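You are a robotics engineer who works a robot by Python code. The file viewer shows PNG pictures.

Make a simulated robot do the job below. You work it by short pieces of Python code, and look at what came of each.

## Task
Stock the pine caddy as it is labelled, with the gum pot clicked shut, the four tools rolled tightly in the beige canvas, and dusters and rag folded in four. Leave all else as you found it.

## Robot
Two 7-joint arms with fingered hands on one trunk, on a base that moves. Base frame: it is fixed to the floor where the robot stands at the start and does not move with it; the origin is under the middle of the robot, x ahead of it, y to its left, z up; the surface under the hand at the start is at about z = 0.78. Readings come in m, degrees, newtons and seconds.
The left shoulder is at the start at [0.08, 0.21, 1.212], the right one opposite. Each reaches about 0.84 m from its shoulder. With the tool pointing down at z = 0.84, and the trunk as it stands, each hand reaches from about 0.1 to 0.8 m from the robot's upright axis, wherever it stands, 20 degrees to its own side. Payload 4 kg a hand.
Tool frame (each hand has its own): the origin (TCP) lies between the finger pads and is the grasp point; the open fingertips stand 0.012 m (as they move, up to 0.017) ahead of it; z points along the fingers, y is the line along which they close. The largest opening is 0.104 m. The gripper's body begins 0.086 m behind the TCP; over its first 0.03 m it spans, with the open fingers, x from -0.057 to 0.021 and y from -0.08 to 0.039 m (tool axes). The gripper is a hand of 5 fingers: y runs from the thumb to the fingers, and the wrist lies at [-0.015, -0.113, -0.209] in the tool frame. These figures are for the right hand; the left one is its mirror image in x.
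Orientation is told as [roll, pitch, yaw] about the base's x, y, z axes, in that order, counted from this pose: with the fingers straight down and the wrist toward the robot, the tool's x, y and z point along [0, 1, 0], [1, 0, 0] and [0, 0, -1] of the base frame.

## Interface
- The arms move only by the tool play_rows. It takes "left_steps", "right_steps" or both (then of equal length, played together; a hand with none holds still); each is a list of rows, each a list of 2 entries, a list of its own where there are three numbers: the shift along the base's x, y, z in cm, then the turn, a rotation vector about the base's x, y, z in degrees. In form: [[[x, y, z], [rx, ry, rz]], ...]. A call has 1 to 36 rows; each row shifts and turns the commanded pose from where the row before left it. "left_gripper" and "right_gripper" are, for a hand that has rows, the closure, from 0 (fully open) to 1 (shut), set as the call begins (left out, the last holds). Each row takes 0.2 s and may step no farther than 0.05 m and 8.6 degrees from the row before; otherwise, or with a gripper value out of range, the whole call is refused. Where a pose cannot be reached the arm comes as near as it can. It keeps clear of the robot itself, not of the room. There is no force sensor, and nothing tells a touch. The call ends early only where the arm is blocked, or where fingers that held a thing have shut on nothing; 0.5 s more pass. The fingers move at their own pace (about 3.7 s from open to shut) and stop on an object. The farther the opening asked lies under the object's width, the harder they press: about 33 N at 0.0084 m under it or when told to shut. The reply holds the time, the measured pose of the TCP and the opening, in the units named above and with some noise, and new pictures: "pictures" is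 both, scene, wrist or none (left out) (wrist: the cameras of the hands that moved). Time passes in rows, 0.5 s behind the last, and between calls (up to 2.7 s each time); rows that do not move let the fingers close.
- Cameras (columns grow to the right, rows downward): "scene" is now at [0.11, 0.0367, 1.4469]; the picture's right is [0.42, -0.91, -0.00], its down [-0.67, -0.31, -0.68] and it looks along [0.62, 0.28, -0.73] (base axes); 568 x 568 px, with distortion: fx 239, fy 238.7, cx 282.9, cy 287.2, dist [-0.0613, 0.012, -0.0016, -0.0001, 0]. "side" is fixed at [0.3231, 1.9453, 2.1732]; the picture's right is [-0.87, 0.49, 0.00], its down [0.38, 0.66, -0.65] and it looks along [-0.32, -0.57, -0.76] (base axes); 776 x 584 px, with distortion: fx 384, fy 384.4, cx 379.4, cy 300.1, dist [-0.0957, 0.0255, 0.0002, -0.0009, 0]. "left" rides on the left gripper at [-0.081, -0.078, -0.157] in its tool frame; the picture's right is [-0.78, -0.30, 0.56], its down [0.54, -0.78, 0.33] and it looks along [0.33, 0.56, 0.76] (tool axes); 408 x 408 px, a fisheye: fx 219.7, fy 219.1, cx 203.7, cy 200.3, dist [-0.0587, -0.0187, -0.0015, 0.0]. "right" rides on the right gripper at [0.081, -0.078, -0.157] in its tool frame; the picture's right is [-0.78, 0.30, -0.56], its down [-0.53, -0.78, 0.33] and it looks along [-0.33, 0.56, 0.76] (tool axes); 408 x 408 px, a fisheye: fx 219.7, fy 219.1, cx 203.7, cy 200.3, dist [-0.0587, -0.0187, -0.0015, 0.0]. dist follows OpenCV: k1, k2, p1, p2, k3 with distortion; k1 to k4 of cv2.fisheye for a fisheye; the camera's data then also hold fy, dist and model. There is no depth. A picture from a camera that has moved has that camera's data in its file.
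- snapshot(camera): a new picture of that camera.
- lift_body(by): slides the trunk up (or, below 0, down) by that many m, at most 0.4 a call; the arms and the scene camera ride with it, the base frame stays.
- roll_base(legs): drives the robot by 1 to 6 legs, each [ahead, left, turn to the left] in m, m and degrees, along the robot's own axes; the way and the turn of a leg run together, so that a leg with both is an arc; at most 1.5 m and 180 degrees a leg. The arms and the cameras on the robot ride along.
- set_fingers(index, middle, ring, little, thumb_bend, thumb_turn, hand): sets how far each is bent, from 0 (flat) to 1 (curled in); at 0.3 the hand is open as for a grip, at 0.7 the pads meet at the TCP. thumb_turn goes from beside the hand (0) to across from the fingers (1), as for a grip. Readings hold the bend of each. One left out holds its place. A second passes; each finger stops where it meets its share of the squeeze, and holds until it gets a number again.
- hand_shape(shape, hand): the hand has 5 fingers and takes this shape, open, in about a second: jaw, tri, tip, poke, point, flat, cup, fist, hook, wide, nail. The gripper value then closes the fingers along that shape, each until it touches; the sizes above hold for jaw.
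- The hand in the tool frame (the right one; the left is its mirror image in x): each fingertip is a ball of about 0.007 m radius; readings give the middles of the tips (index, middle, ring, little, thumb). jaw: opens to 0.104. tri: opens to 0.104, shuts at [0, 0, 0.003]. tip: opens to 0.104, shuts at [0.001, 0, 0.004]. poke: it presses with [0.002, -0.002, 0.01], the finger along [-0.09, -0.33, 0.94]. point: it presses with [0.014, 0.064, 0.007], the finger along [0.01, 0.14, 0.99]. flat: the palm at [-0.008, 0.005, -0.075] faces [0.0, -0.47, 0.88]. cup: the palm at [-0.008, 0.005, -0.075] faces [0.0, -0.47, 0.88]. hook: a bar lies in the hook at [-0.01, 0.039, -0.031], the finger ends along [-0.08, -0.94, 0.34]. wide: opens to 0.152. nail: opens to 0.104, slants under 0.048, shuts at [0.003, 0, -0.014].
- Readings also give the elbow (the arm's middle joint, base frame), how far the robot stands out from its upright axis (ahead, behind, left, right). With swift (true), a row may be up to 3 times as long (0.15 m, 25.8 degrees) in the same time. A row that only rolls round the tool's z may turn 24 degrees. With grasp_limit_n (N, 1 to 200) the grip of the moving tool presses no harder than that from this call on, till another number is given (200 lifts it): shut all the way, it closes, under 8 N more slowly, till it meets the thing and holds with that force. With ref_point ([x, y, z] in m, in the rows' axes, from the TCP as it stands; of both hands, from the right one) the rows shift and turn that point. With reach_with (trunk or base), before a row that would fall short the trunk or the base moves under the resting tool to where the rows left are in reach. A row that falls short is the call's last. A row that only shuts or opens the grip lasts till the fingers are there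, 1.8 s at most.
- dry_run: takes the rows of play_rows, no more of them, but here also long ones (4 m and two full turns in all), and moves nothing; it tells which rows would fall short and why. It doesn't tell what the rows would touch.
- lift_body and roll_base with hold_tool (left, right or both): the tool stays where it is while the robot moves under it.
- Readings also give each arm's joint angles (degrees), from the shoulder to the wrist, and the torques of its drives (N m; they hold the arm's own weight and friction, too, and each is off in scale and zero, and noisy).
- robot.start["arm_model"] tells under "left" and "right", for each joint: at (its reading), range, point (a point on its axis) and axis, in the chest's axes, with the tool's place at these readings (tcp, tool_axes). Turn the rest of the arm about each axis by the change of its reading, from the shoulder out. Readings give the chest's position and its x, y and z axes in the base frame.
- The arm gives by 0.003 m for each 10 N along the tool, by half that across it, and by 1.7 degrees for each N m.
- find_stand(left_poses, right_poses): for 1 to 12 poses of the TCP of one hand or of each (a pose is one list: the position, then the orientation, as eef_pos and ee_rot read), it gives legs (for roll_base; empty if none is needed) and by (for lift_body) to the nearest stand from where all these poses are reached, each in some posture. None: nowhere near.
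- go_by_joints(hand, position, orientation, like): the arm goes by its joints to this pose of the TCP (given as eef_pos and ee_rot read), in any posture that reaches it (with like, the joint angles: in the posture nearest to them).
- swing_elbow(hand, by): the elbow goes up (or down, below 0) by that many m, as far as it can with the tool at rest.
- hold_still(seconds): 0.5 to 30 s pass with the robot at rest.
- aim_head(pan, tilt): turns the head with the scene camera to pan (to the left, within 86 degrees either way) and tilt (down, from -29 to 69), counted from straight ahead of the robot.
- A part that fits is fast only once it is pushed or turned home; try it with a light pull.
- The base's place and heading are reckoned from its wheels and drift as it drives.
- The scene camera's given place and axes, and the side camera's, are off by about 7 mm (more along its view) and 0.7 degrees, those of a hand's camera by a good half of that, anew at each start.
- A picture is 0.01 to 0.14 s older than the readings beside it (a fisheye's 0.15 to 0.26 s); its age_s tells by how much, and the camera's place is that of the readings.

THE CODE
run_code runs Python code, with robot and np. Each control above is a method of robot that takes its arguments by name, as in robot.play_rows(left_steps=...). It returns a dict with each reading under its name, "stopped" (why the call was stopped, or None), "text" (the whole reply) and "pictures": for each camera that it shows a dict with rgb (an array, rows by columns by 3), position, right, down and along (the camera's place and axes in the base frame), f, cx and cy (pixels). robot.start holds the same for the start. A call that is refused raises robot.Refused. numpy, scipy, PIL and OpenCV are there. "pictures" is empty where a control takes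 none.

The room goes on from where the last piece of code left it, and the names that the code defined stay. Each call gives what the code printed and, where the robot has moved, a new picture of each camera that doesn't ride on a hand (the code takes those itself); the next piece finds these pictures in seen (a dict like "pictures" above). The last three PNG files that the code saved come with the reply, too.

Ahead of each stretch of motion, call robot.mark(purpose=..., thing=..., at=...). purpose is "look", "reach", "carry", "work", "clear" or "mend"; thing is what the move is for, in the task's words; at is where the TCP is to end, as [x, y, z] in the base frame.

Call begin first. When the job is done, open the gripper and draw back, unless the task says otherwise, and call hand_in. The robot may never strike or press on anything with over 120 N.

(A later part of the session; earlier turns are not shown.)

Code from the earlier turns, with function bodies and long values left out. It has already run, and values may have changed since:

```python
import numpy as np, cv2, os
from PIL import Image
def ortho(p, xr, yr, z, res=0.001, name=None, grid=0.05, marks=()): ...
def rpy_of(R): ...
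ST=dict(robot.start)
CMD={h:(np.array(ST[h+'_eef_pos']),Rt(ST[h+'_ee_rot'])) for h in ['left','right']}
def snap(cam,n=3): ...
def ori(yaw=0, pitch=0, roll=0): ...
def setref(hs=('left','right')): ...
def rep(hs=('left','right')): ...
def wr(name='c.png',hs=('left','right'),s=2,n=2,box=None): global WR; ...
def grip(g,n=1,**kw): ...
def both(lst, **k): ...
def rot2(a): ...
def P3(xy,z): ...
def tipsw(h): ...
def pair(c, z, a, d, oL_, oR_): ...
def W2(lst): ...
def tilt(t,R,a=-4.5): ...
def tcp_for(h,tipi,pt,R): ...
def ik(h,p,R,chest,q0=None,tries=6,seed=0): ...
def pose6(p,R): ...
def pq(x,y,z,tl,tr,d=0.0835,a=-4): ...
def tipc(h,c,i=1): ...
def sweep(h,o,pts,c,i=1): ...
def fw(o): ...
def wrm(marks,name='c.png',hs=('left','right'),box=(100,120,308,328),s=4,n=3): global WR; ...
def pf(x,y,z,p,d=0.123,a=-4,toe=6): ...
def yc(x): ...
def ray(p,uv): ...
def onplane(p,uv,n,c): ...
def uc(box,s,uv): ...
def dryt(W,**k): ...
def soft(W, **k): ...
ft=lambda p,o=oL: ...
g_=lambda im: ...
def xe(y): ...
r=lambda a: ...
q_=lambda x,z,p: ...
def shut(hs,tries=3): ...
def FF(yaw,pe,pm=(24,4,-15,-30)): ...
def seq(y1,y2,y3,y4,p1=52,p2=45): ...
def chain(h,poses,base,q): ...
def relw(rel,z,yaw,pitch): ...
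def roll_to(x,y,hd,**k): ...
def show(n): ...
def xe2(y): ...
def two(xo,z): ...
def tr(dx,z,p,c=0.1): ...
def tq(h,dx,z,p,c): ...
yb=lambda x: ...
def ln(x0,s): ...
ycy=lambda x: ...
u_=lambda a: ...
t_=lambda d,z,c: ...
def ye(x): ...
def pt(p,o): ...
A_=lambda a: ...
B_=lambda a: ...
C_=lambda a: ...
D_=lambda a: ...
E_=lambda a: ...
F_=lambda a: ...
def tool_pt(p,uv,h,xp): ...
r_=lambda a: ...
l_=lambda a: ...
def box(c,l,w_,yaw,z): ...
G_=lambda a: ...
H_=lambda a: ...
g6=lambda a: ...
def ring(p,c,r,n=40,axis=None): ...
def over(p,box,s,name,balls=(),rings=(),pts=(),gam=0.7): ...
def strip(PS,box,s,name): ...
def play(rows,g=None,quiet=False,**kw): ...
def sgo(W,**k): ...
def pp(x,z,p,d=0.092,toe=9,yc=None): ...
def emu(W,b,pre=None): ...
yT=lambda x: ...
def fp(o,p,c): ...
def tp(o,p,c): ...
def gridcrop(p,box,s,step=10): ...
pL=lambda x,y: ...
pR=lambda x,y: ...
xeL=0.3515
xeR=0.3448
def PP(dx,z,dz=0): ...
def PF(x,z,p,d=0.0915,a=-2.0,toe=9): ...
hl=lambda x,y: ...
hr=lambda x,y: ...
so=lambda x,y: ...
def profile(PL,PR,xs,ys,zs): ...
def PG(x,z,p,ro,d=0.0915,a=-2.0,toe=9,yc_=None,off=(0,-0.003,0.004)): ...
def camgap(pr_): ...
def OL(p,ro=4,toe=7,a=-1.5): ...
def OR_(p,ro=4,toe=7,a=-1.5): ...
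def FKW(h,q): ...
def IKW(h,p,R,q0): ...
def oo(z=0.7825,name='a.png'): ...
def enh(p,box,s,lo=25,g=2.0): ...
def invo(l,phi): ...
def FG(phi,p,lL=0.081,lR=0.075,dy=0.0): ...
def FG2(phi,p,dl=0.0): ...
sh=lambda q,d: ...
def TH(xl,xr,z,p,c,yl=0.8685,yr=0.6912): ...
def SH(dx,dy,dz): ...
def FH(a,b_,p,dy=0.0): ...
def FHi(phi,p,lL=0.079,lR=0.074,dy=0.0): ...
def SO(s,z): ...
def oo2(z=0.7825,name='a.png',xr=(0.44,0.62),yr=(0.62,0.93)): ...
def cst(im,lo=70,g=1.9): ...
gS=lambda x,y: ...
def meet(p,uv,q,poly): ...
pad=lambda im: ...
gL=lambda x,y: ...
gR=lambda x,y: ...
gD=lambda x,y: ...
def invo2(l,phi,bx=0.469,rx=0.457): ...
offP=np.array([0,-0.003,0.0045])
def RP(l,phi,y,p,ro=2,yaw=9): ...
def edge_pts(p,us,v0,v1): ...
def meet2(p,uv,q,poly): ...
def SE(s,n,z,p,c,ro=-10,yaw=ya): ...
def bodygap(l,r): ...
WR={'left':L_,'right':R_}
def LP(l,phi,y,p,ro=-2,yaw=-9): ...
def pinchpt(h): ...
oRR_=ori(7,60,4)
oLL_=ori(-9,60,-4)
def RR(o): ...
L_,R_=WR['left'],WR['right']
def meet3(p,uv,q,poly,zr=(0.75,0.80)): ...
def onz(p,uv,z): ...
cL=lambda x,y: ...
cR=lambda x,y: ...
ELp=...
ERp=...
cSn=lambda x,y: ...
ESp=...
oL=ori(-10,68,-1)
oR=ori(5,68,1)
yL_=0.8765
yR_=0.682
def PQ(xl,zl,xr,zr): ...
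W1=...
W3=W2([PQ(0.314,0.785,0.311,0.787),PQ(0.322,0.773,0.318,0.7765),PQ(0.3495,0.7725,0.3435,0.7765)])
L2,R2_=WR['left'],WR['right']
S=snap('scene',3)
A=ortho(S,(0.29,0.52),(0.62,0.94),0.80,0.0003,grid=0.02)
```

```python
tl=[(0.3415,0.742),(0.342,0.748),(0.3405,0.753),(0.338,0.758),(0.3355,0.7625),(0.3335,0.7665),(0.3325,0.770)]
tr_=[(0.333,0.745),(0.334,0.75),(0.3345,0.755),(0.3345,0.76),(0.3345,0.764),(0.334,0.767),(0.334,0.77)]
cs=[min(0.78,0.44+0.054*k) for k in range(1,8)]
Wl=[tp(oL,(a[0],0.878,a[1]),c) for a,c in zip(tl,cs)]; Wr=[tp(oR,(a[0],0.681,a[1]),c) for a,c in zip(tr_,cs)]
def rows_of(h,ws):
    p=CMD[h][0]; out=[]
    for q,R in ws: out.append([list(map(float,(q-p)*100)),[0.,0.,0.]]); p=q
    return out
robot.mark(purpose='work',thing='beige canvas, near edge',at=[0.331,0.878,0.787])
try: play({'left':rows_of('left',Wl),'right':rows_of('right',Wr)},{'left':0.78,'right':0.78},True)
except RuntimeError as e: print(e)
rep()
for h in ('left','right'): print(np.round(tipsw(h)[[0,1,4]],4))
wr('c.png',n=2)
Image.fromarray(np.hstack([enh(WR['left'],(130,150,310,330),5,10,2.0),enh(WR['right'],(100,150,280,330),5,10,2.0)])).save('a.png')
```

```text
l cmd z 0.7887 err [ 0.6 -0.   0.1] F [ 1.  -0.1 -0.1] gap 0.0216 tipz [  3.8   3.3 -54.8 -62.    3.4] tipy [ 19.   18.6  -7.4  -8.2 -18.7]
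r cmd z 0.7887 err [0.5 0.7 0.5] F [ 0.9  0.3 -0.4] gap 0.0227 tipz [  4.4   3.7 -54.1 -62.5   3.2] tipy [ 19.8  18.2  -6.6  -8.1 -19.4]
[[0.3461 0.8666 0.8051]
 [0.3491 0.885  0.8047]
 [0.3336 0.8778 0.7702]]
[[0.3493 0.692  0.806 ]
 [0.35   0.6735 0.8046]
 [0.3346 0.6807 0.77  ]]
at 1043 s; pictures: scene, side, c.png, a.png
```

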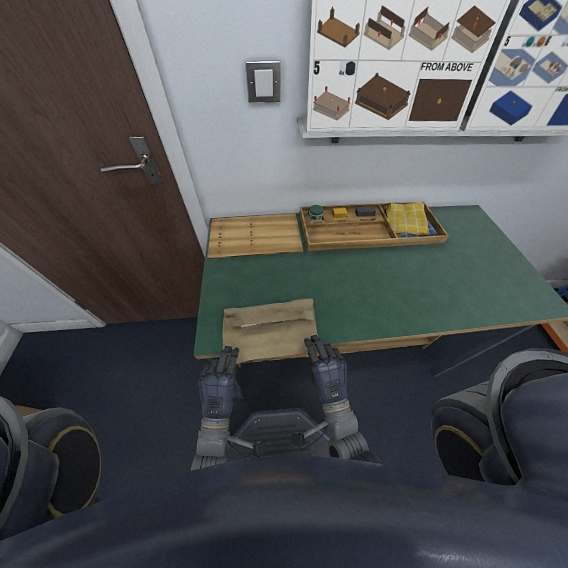

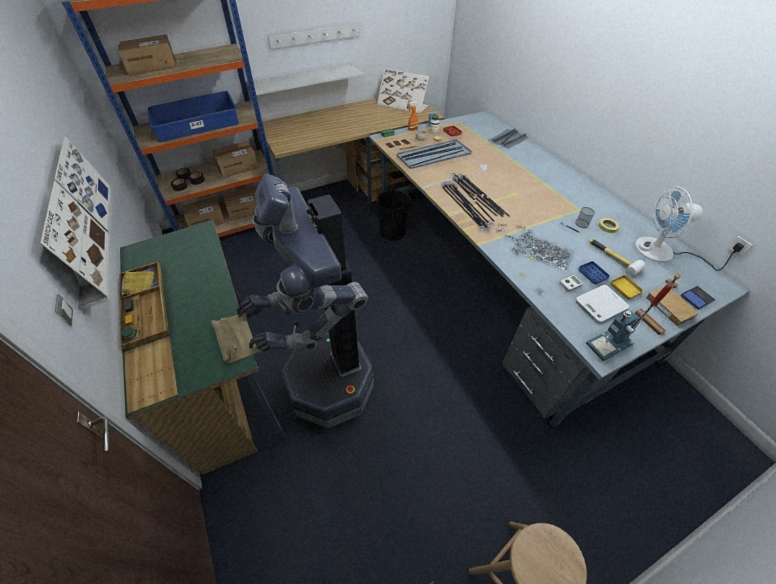

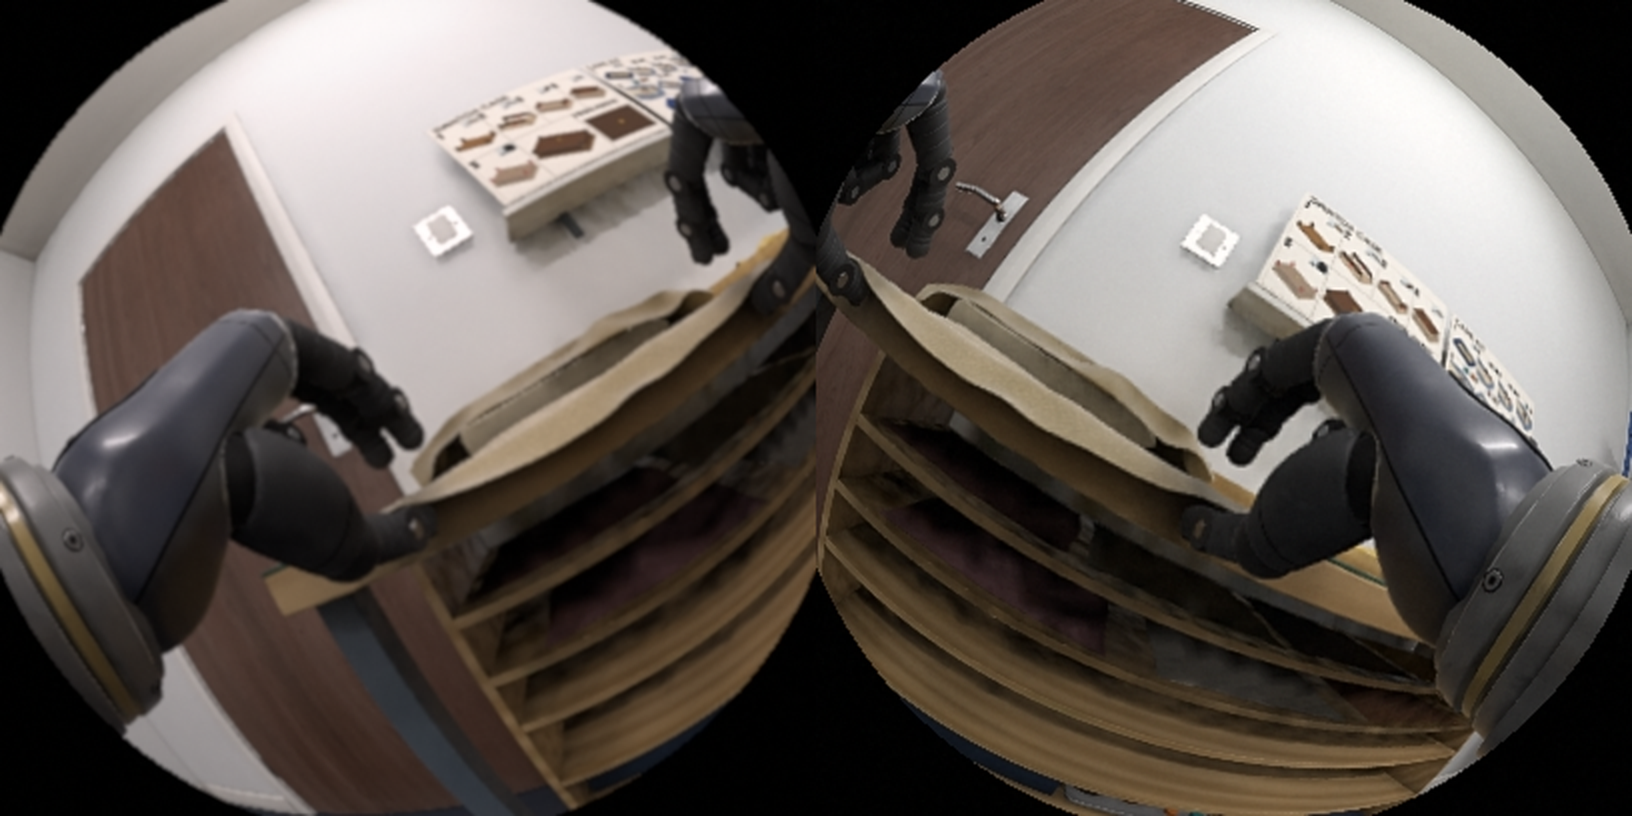

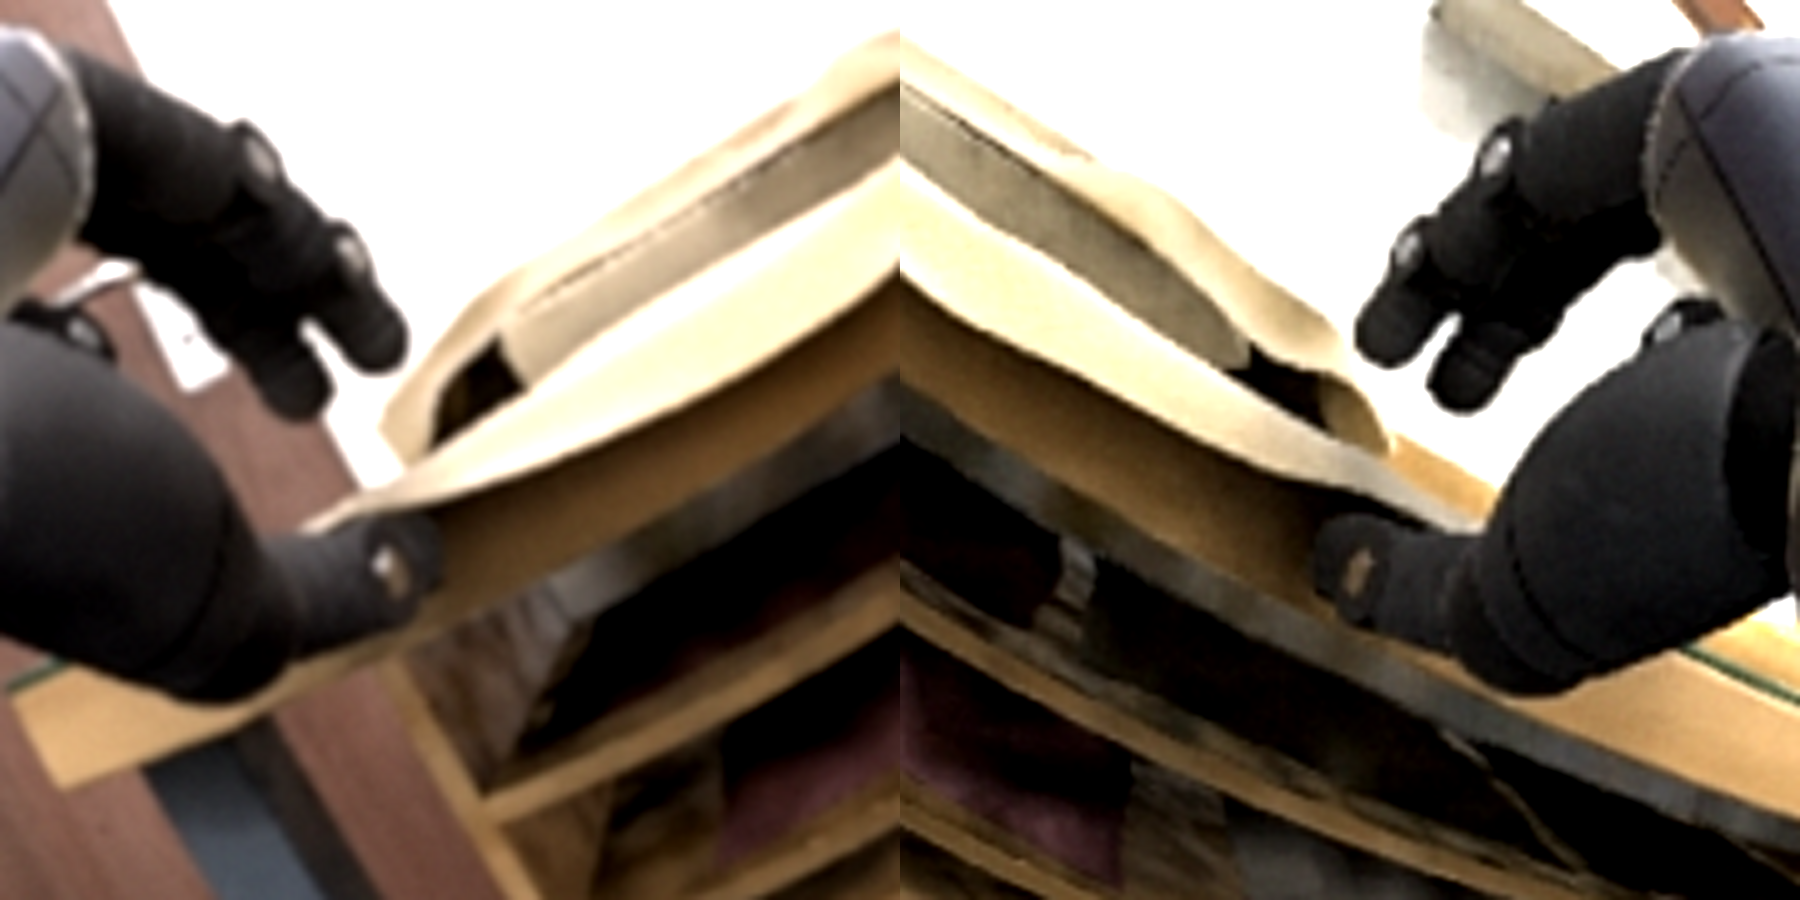

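```python
Wb=W2([((np.array([0.3315,CMD['left'][0][1],0.7878]),oL),(np.array([0.3325,CMD['right'][0][1],0.7878]),oR))])
soft(Wb,g={'left':1.0,'right':1.0},n=5,ease=False,quiet=True,grasp_limit_n=14)
rep()
d=[np.array(ST[h+'_fingertips'])[:2,1].mean()-ST[h+'_fingertips'][4][1] for h in ('left','right')]; print(d)
if max(d)>0.0175: shut(['left','right'],tries=1)
for h in ('left','right'): print(np.round(tipsw(h)[[0,1,4]],4), np.round(pinchpt(h),4))
wr('c.png',n=2)
Image.fromarray(np.hstack([enh(WR['left'],(130,150,310,330),5,10,1.8),enh(WR['right'],(100,150,280,330),5,10,1.8)])).save('a.png')
S=snap('scene',3); A=ortho(S,(0.29,0.52),(0.62,0.94),0.785,0.0003,grid=0.02); Image.fromarray(cst(A,50,1.7)).save('b.png')
```

```text
l cmd z 0.7878 err [ 0.7 -0.2  0.2] F [0.9 0.1 0.2] gap 0.0 tipz [  3.4   4.4 -57.6 -63.9   4.4] tipy [ 1.5  4.7 -6.7 -7.4 -7. ]
r cmd z 0.7878 err [0.3 0.5 0.8] F [3.1 0.5 1.6] gap 0.0 tipz [  3.9   6.3 -56.8 -62.8   5.6] tipy [ 1.7  5.7 -7.1 -8.  -6.8]
[np.float64(0.010100000000000001), np.float64(0.010499999999999999)]
[[0.3339 0.8661 0.7882]
 [0.3393 0.8829 0.7906]
 [0.3339 0.8782 0.7798]] [0.3345 0.8767 0.7833]
[[0.3362 0.6902 0.7888]
 [0.3416 0.6743 0.7915]
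 [0.3355 0.6818 0.7802]] [0.3355 0.6817 0.7833]
at 1044 s; pictures: scene, side, c.png, a.png, b.png
```

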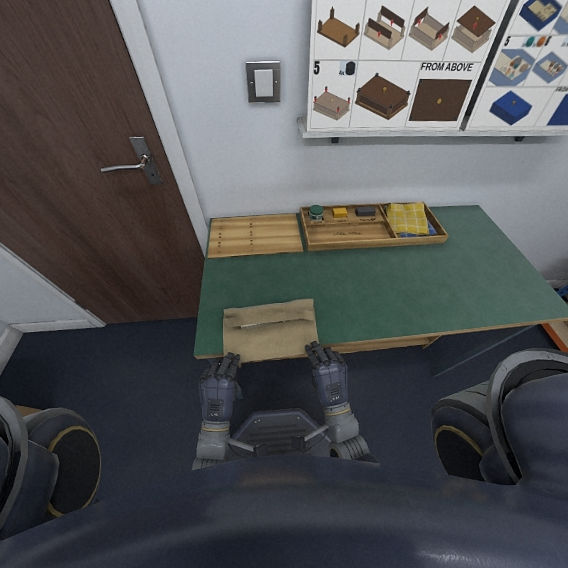

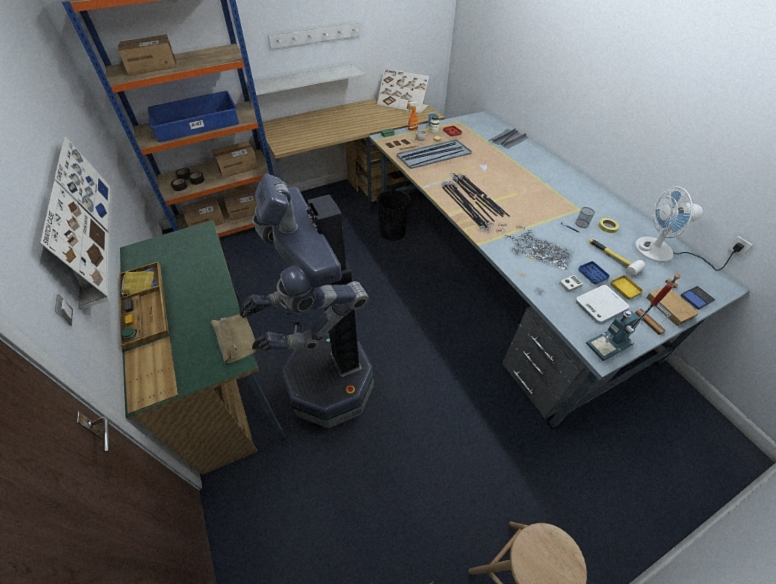

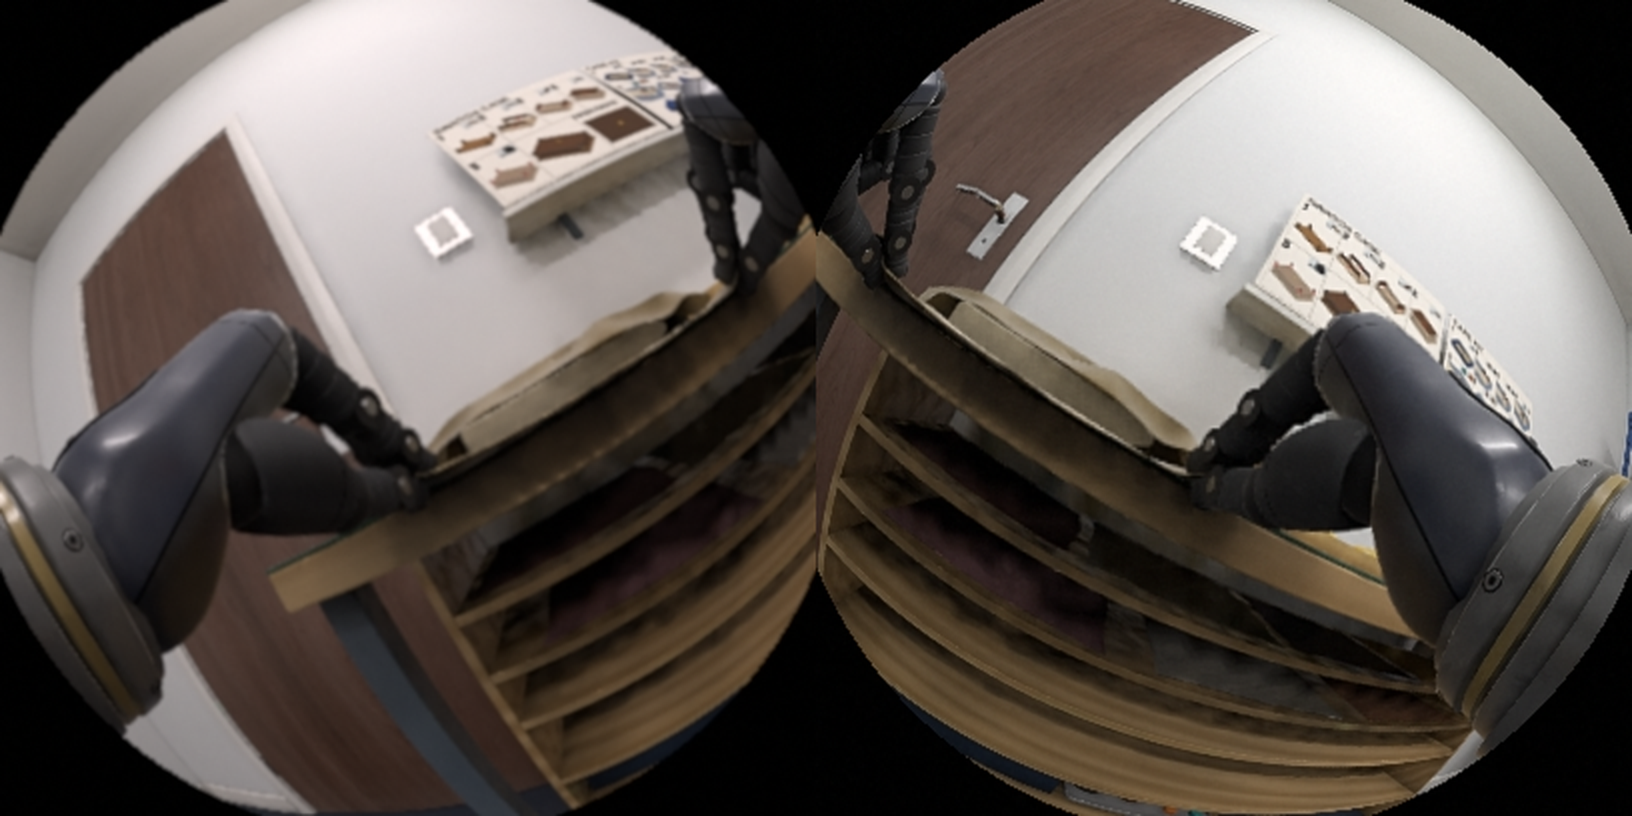

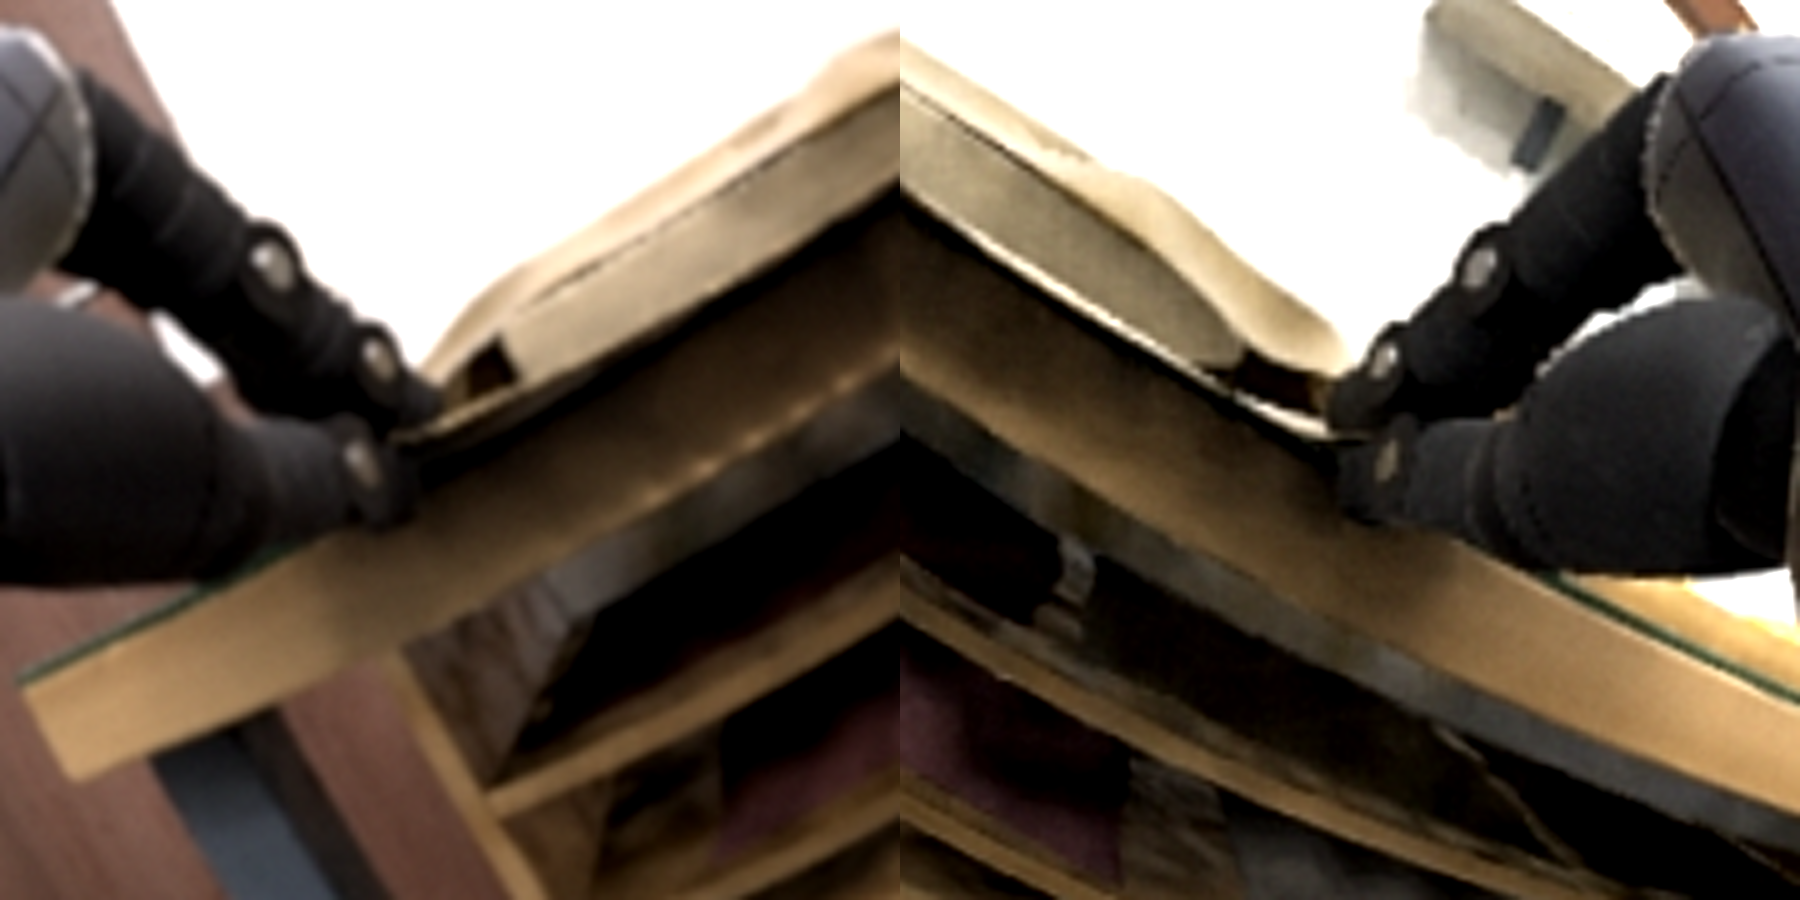

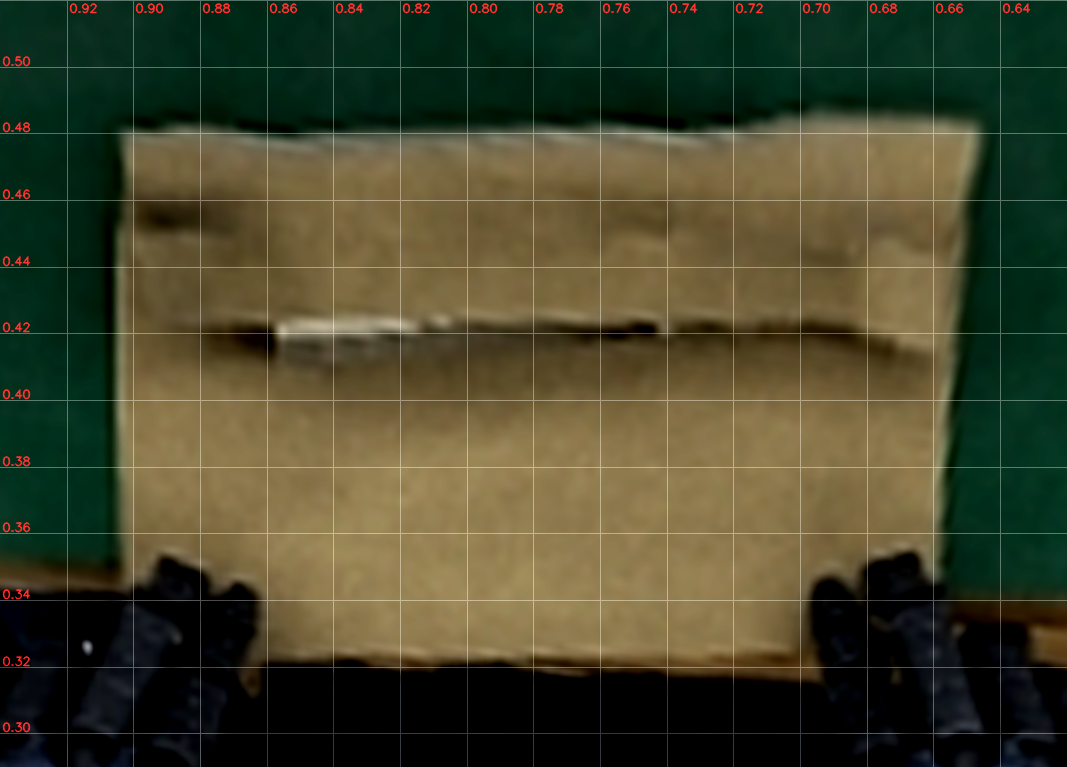

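```python
def invN(l,psi,xa,xr,hf=0.023,rho=0.0155):
    d=np.array([-np.cos(np.radians(psi)),np.sin(np.radians(psi))])
    if psi<=90: return np.array([xa,0.7833])+d*l
    F=np.array([xa,0.7833+hf]); C=np.array([xr,0.809]); v=C-F; D=np.linalg.norm(v)
    p1=180-np.degrees(np.arctan2(v[1],v[0])+np.arcsin(rho/D)); tl_=np.sqrt(D*D-rho*rho)
    if psi<=p1: return F+d*(l-hf)
    n=np.array([-d[1],d[0]]); return C+rho*n+d*(l-hf-tl_-rho*np.radians(psi-p1))
def NP(h,l,psi,p,y,ro,toe,xa,xr,hf=0.023):
    r=0.007; th=max(0,np.radians(psi-90+p)); Q=invN(l-r*th,psi,xa,xr,hf)
    d=np.array([-np.cos(np.radians(psi)),np.sin(np.radians(psi))]); n=np.array([-d[1],d[0]])
    if th>0: Q=Q+r*n+r*np.array([np.cos(np.radians(p)),np.sin(np.radians(p))])
    sg=1 if h=='right' else -1; R=ori(-1+sg*toe,p,sg*ro); return (np.array([Q[0],y,Q[1]])-R@offP,R)
GL=dict(l=0.0745,xa=0.409,xr=0.442,hf=0.023); GR=dict(l=0.0845,xa=0.420,xr=0.451,hf=0.020)
def NN(psi,p,slack=0.003,ro=2,toe=8,dy=0.0):
    return (NP('left',GL['l']-slack,psi,p,0.8767+dy,ro,toe,GL['xa'],GL['xr'],GL['hf']),NP('right',GR['l']-slack,psi,p,0.6817-dy,ro,toe,GR['xa'],GR['xr'],GR['hf']))
WA=[NN(12,67,0.001,1),NN(35,60,0.002,1),NN(62,47),NN(90,31)]
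WB=[NN(118,15,ro=3),NN(145,1,ro=4),NN(165,-10,ro=6),NN(182,-18,ro=8),NN(200,-25,ro=9)]
for w_ in WA+WB: print(np.round(w_[0][0],4),np.round(w_[1][0],4),camgap(w_))
print(dryt(W2(WA))); print(dryt(W2(WA+WB[:2]))); print(dryt(W2(WA+WB)))
```

```text
[0.3342 0.8772 0.8031] [0.3354 0.6813 0.8052] 0.0902
[0.3472 0.8772 0.8297] [0.35   0.6813 0.8354] 0.0902
[0.3739 0.877  0.8515] [0.3802 0.6814 0.8603] 0.0943
[0.4083 0.8768 0.86  ] [0.4193 0.6816 0.87  ] 0.0888
[0.4316 0.8767 0.8547] [0.4487 0.6817 0.8632] 0.0862
[0.449  0.8766 0.8406] [0.4692 0.6817 0.8469] 0.0823
[0.4531 0.8766 0.8351] [0.4746 0.6817 0.8384] 0.0847
[0.4546 0.8767 0.8326] [0.4764 0.6816 0.8322] 0.089
[0.4556 0.8767 0.8318] [0.4767 0.6816 0.8274] 0.0884
every row is in reach
every row is in reach
every row is in reach
at 1044 s; pictures: scene, side
```

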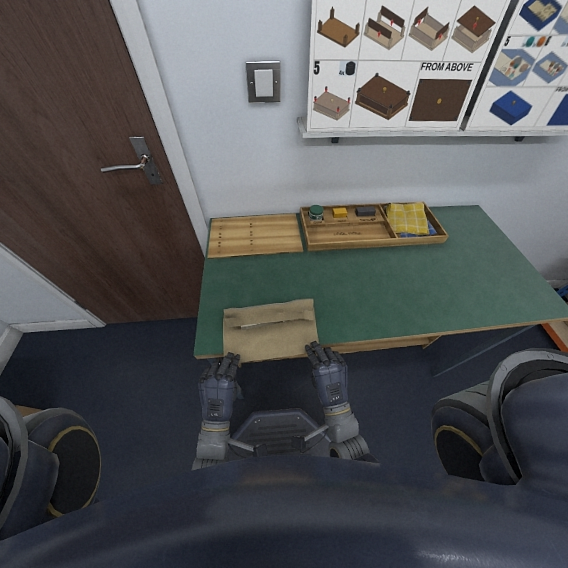

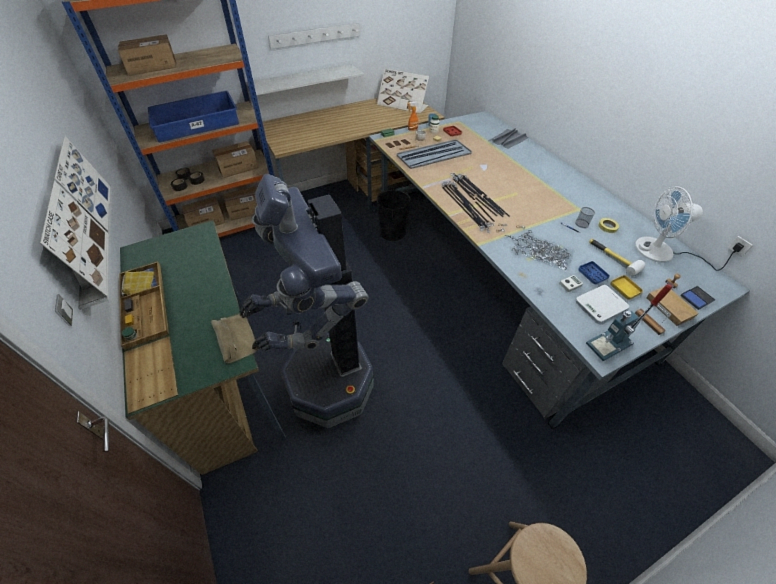

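```python
S0=S; D0=snap('side',3)
robot.mark(purpose='work',thing='beige canvas, near flap round the four tools',at=[0.408,0.877,0.86])
sgo(W2(WA),v=0.009,w=4)
wr('c.png',n=2); S=snap('scene',3); Dn=snap('side',3)
A=ortho(S0,(0.33,0.52),(0.62,0.94),0.80,0.0004,grid=0.02); B=ortho(S,(0.33,0.52),(0.62,0.94),0.80,0.0004,grid=0.02); Image.fromarray(cst(np.hstack([A,B]),50,1.7)).save('a.png')
strip([D0,Dn],(195,305,265,375),11,'b.png')
```

```text
left pos [0.4091, 0.8774, 0.86] rot [-2.1, -31.0, -9.2] gap 0.0 err mm [ 0.8  0.6 -0. ] q [7.0, -36.6, -25.9, 134.5, -21.7, -32.6, 8.8] tq [0.13, -2.27, -0.63, 6.52, -0.13, 1.34, 0.02]
right pos [0.4196, 0.6816, 0.8706] rot [2.1, -31.1, 7.0] gap 0.0 err mm [0.3 0.  0.6] q [23.3, -32.5, -32.6, 134.1, 0.2, -38.8, -16.4] tq [-0.47, -1.92, -1.29, 6.38, 0.27, 1.28, -0.07]
at 1049 s; pictures: scene, side, c.png, a.png, b.png
```

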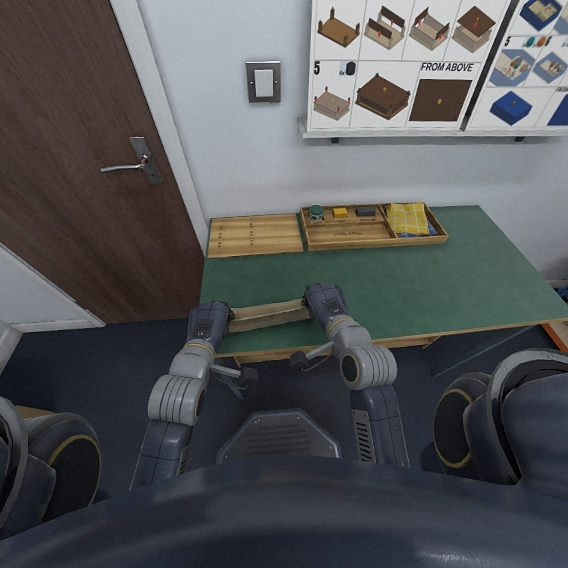

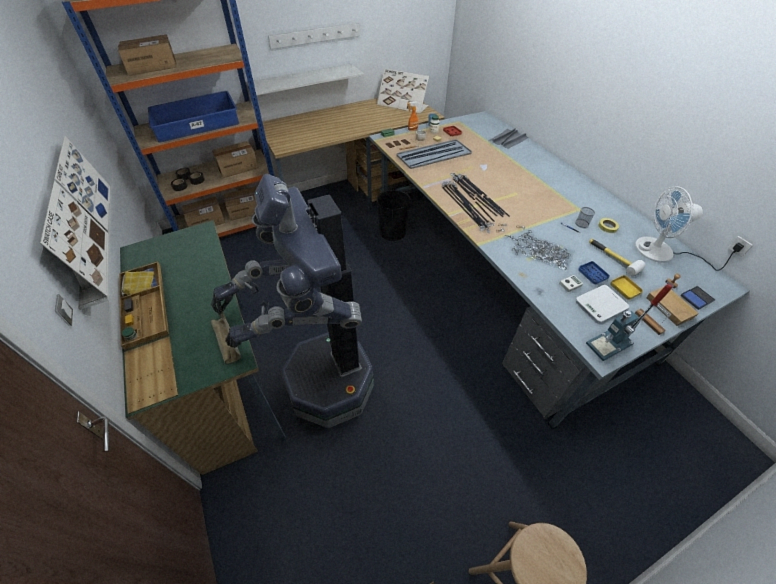

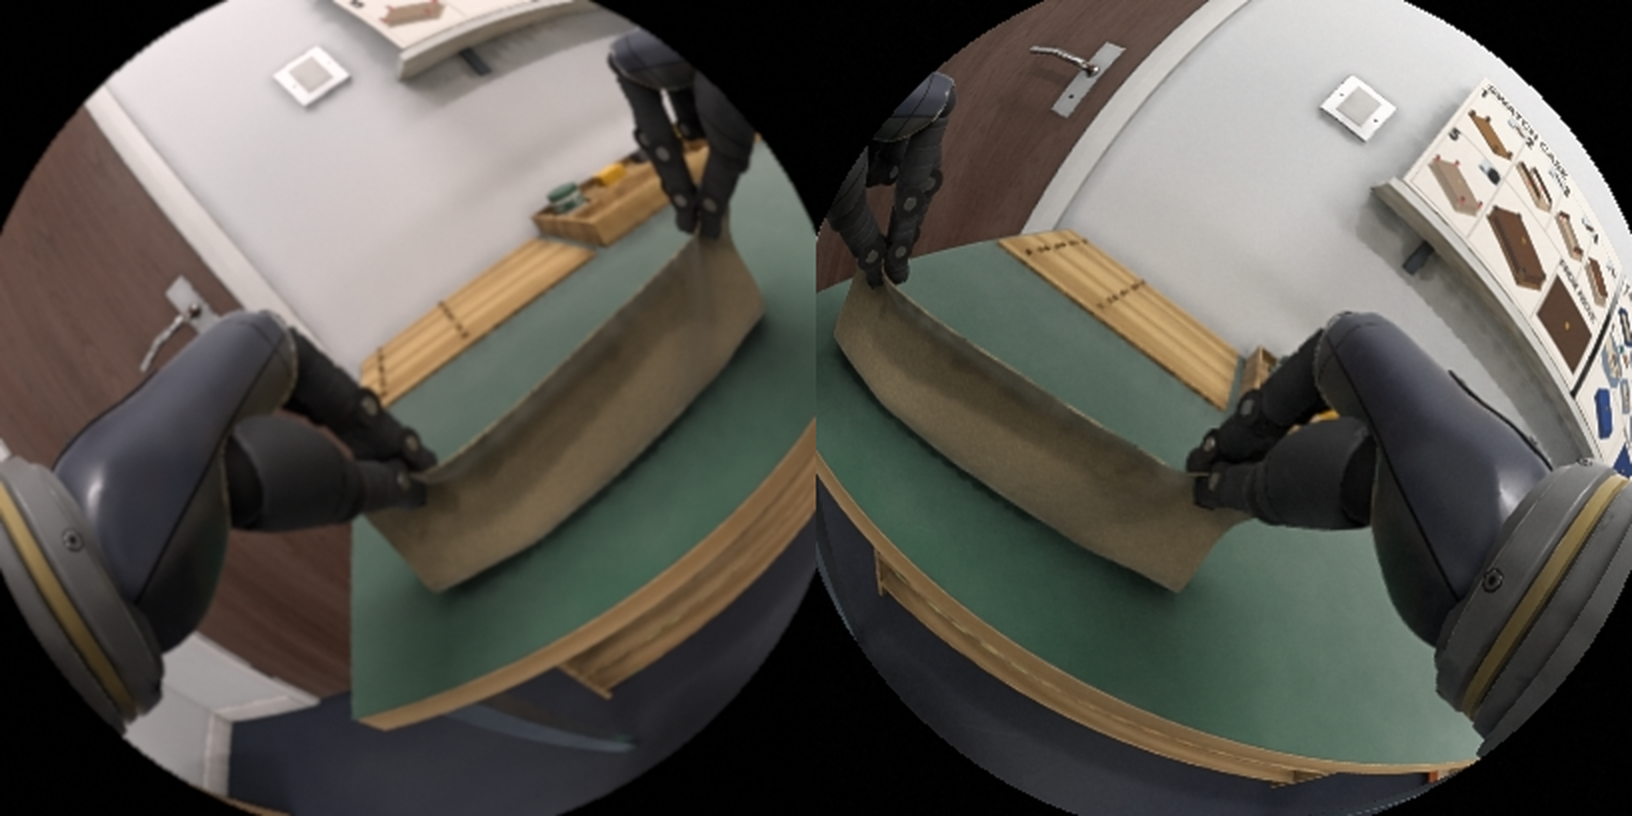

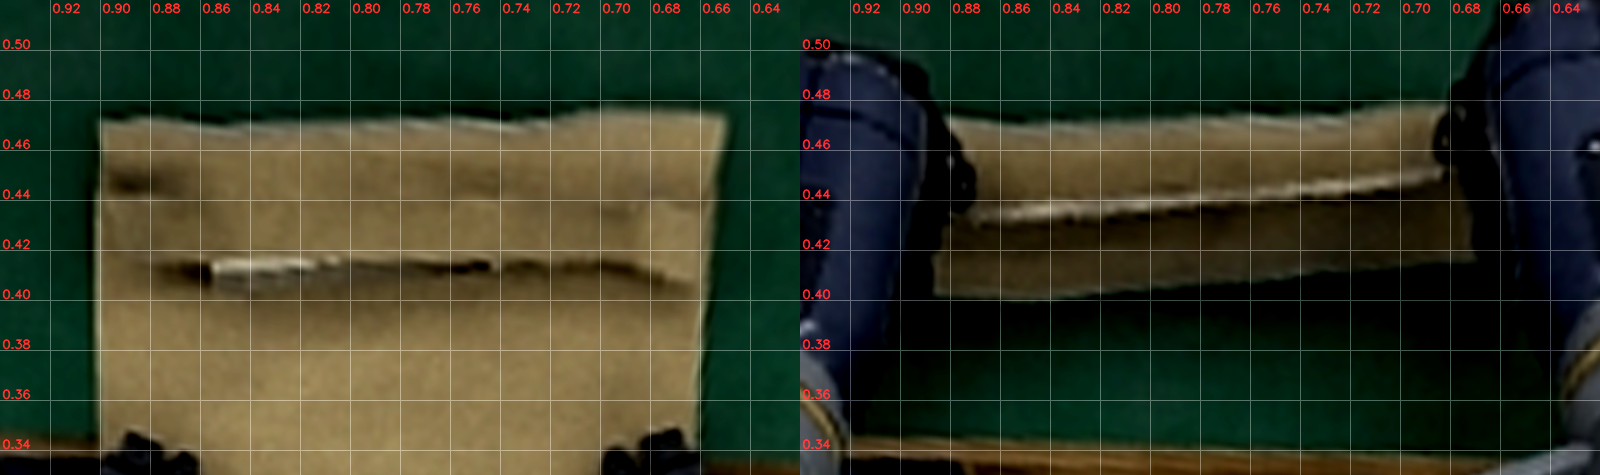

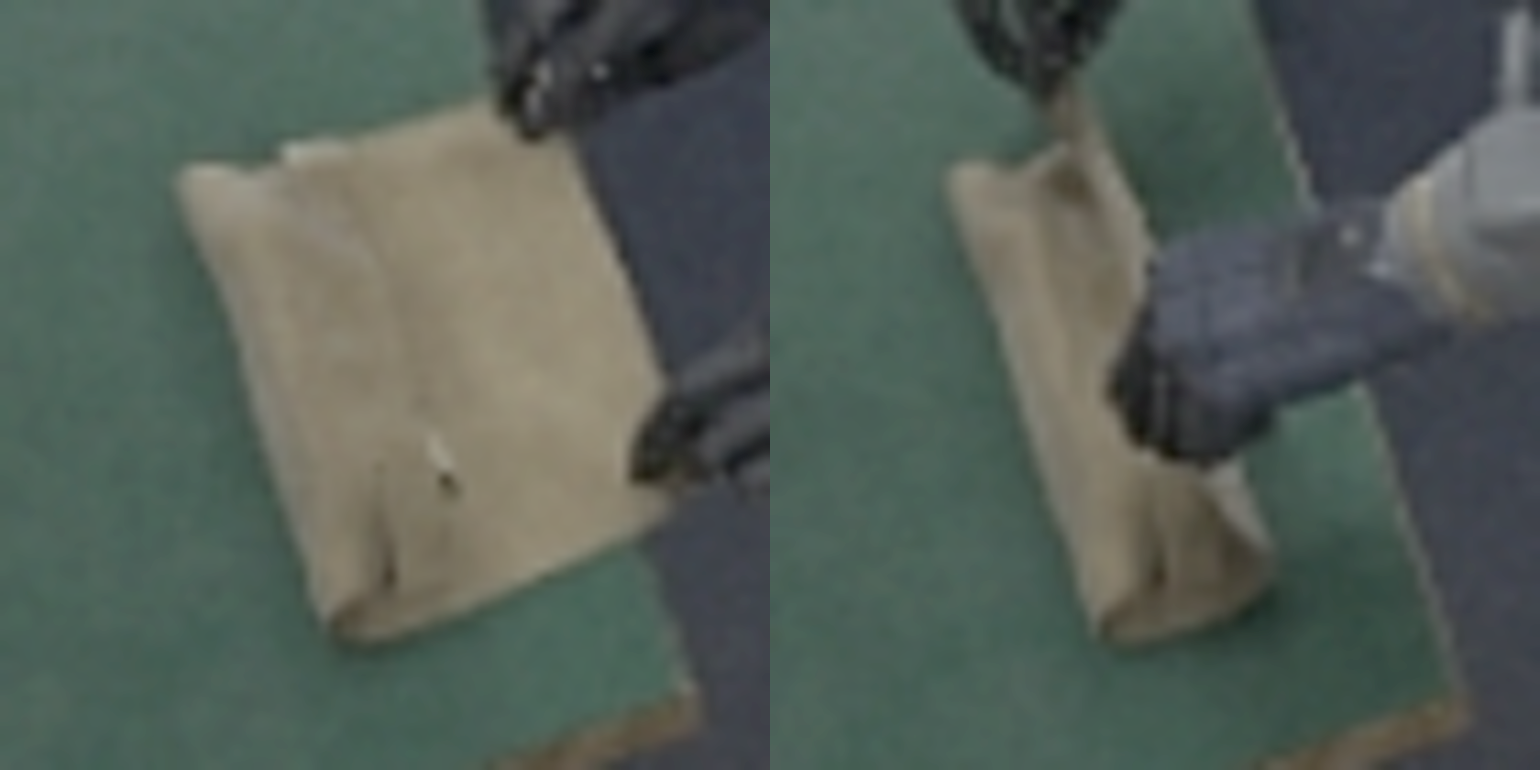

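```python
S1=S; D1=Dn
robot.mark(purpose='work',thing='beige canvas, near flap round the four tools',at=[0.453,0.877,0.835])
WB=[NN(118,15,0.002,ro=3),NN(145,1,0.001,ro=4),NN(162,-8,0.0,ro=6)]
sgo(W2(WB),v=0.006,w=3.5)
wr('c.png',n=2); S=snap('scene',3); Dn=snap('side',3)
A=ortho(S1,(0.36,0.52),(0.62,0.94),0.80,0.0004,grid=0.02); B=ortho(S,(0.36,0.52),(0.62,0.94),0.80,0.0004,grid=0.02)
C=ortho(WR['left'],(0.36,0.52),(0.62,0.94),0.80,0.0004,grid=0.02); D_=ortho(WR['right'],(0.36,0.52),(0.62,0.94),0.80,0.0004,grid=0.02)
Image.fromarray(cst(np.vstack([np.hstack([A,B]),np.hstack([C,D_])]),30,1.5)).save('a.png')
strip([D1,Dn],(195,305,265,375),11,'b.png')
```

```text
left pos [0.4563, 0.8775, 0.8365] rot [-6.1, 8.1, -9.2] gap 0.0 err mm [ 0.7  0.9 -0.2] q [12.3, 17.0, -29.3, 116.8, 7.3, -101.8, 18.0] tq [0.11, 6.52, 0.95, 4.76, -0.11, 0.67, -0.03]
right pos [0.4773, 0.6818, 0.8408] rot [5.9, 7.8, 7.2] gap 0.0 err mm [0.5 0.1 0.2] q [25.3, 28.3, -46.8, 109.7, 18.6, -98.0, 23.0] tq [0.05, 8.06, 1.93, 4.09, -0.24, 0.67, -0.08]
at 1053 s; pictures: scene, side, c.png, a.png, b.png
```

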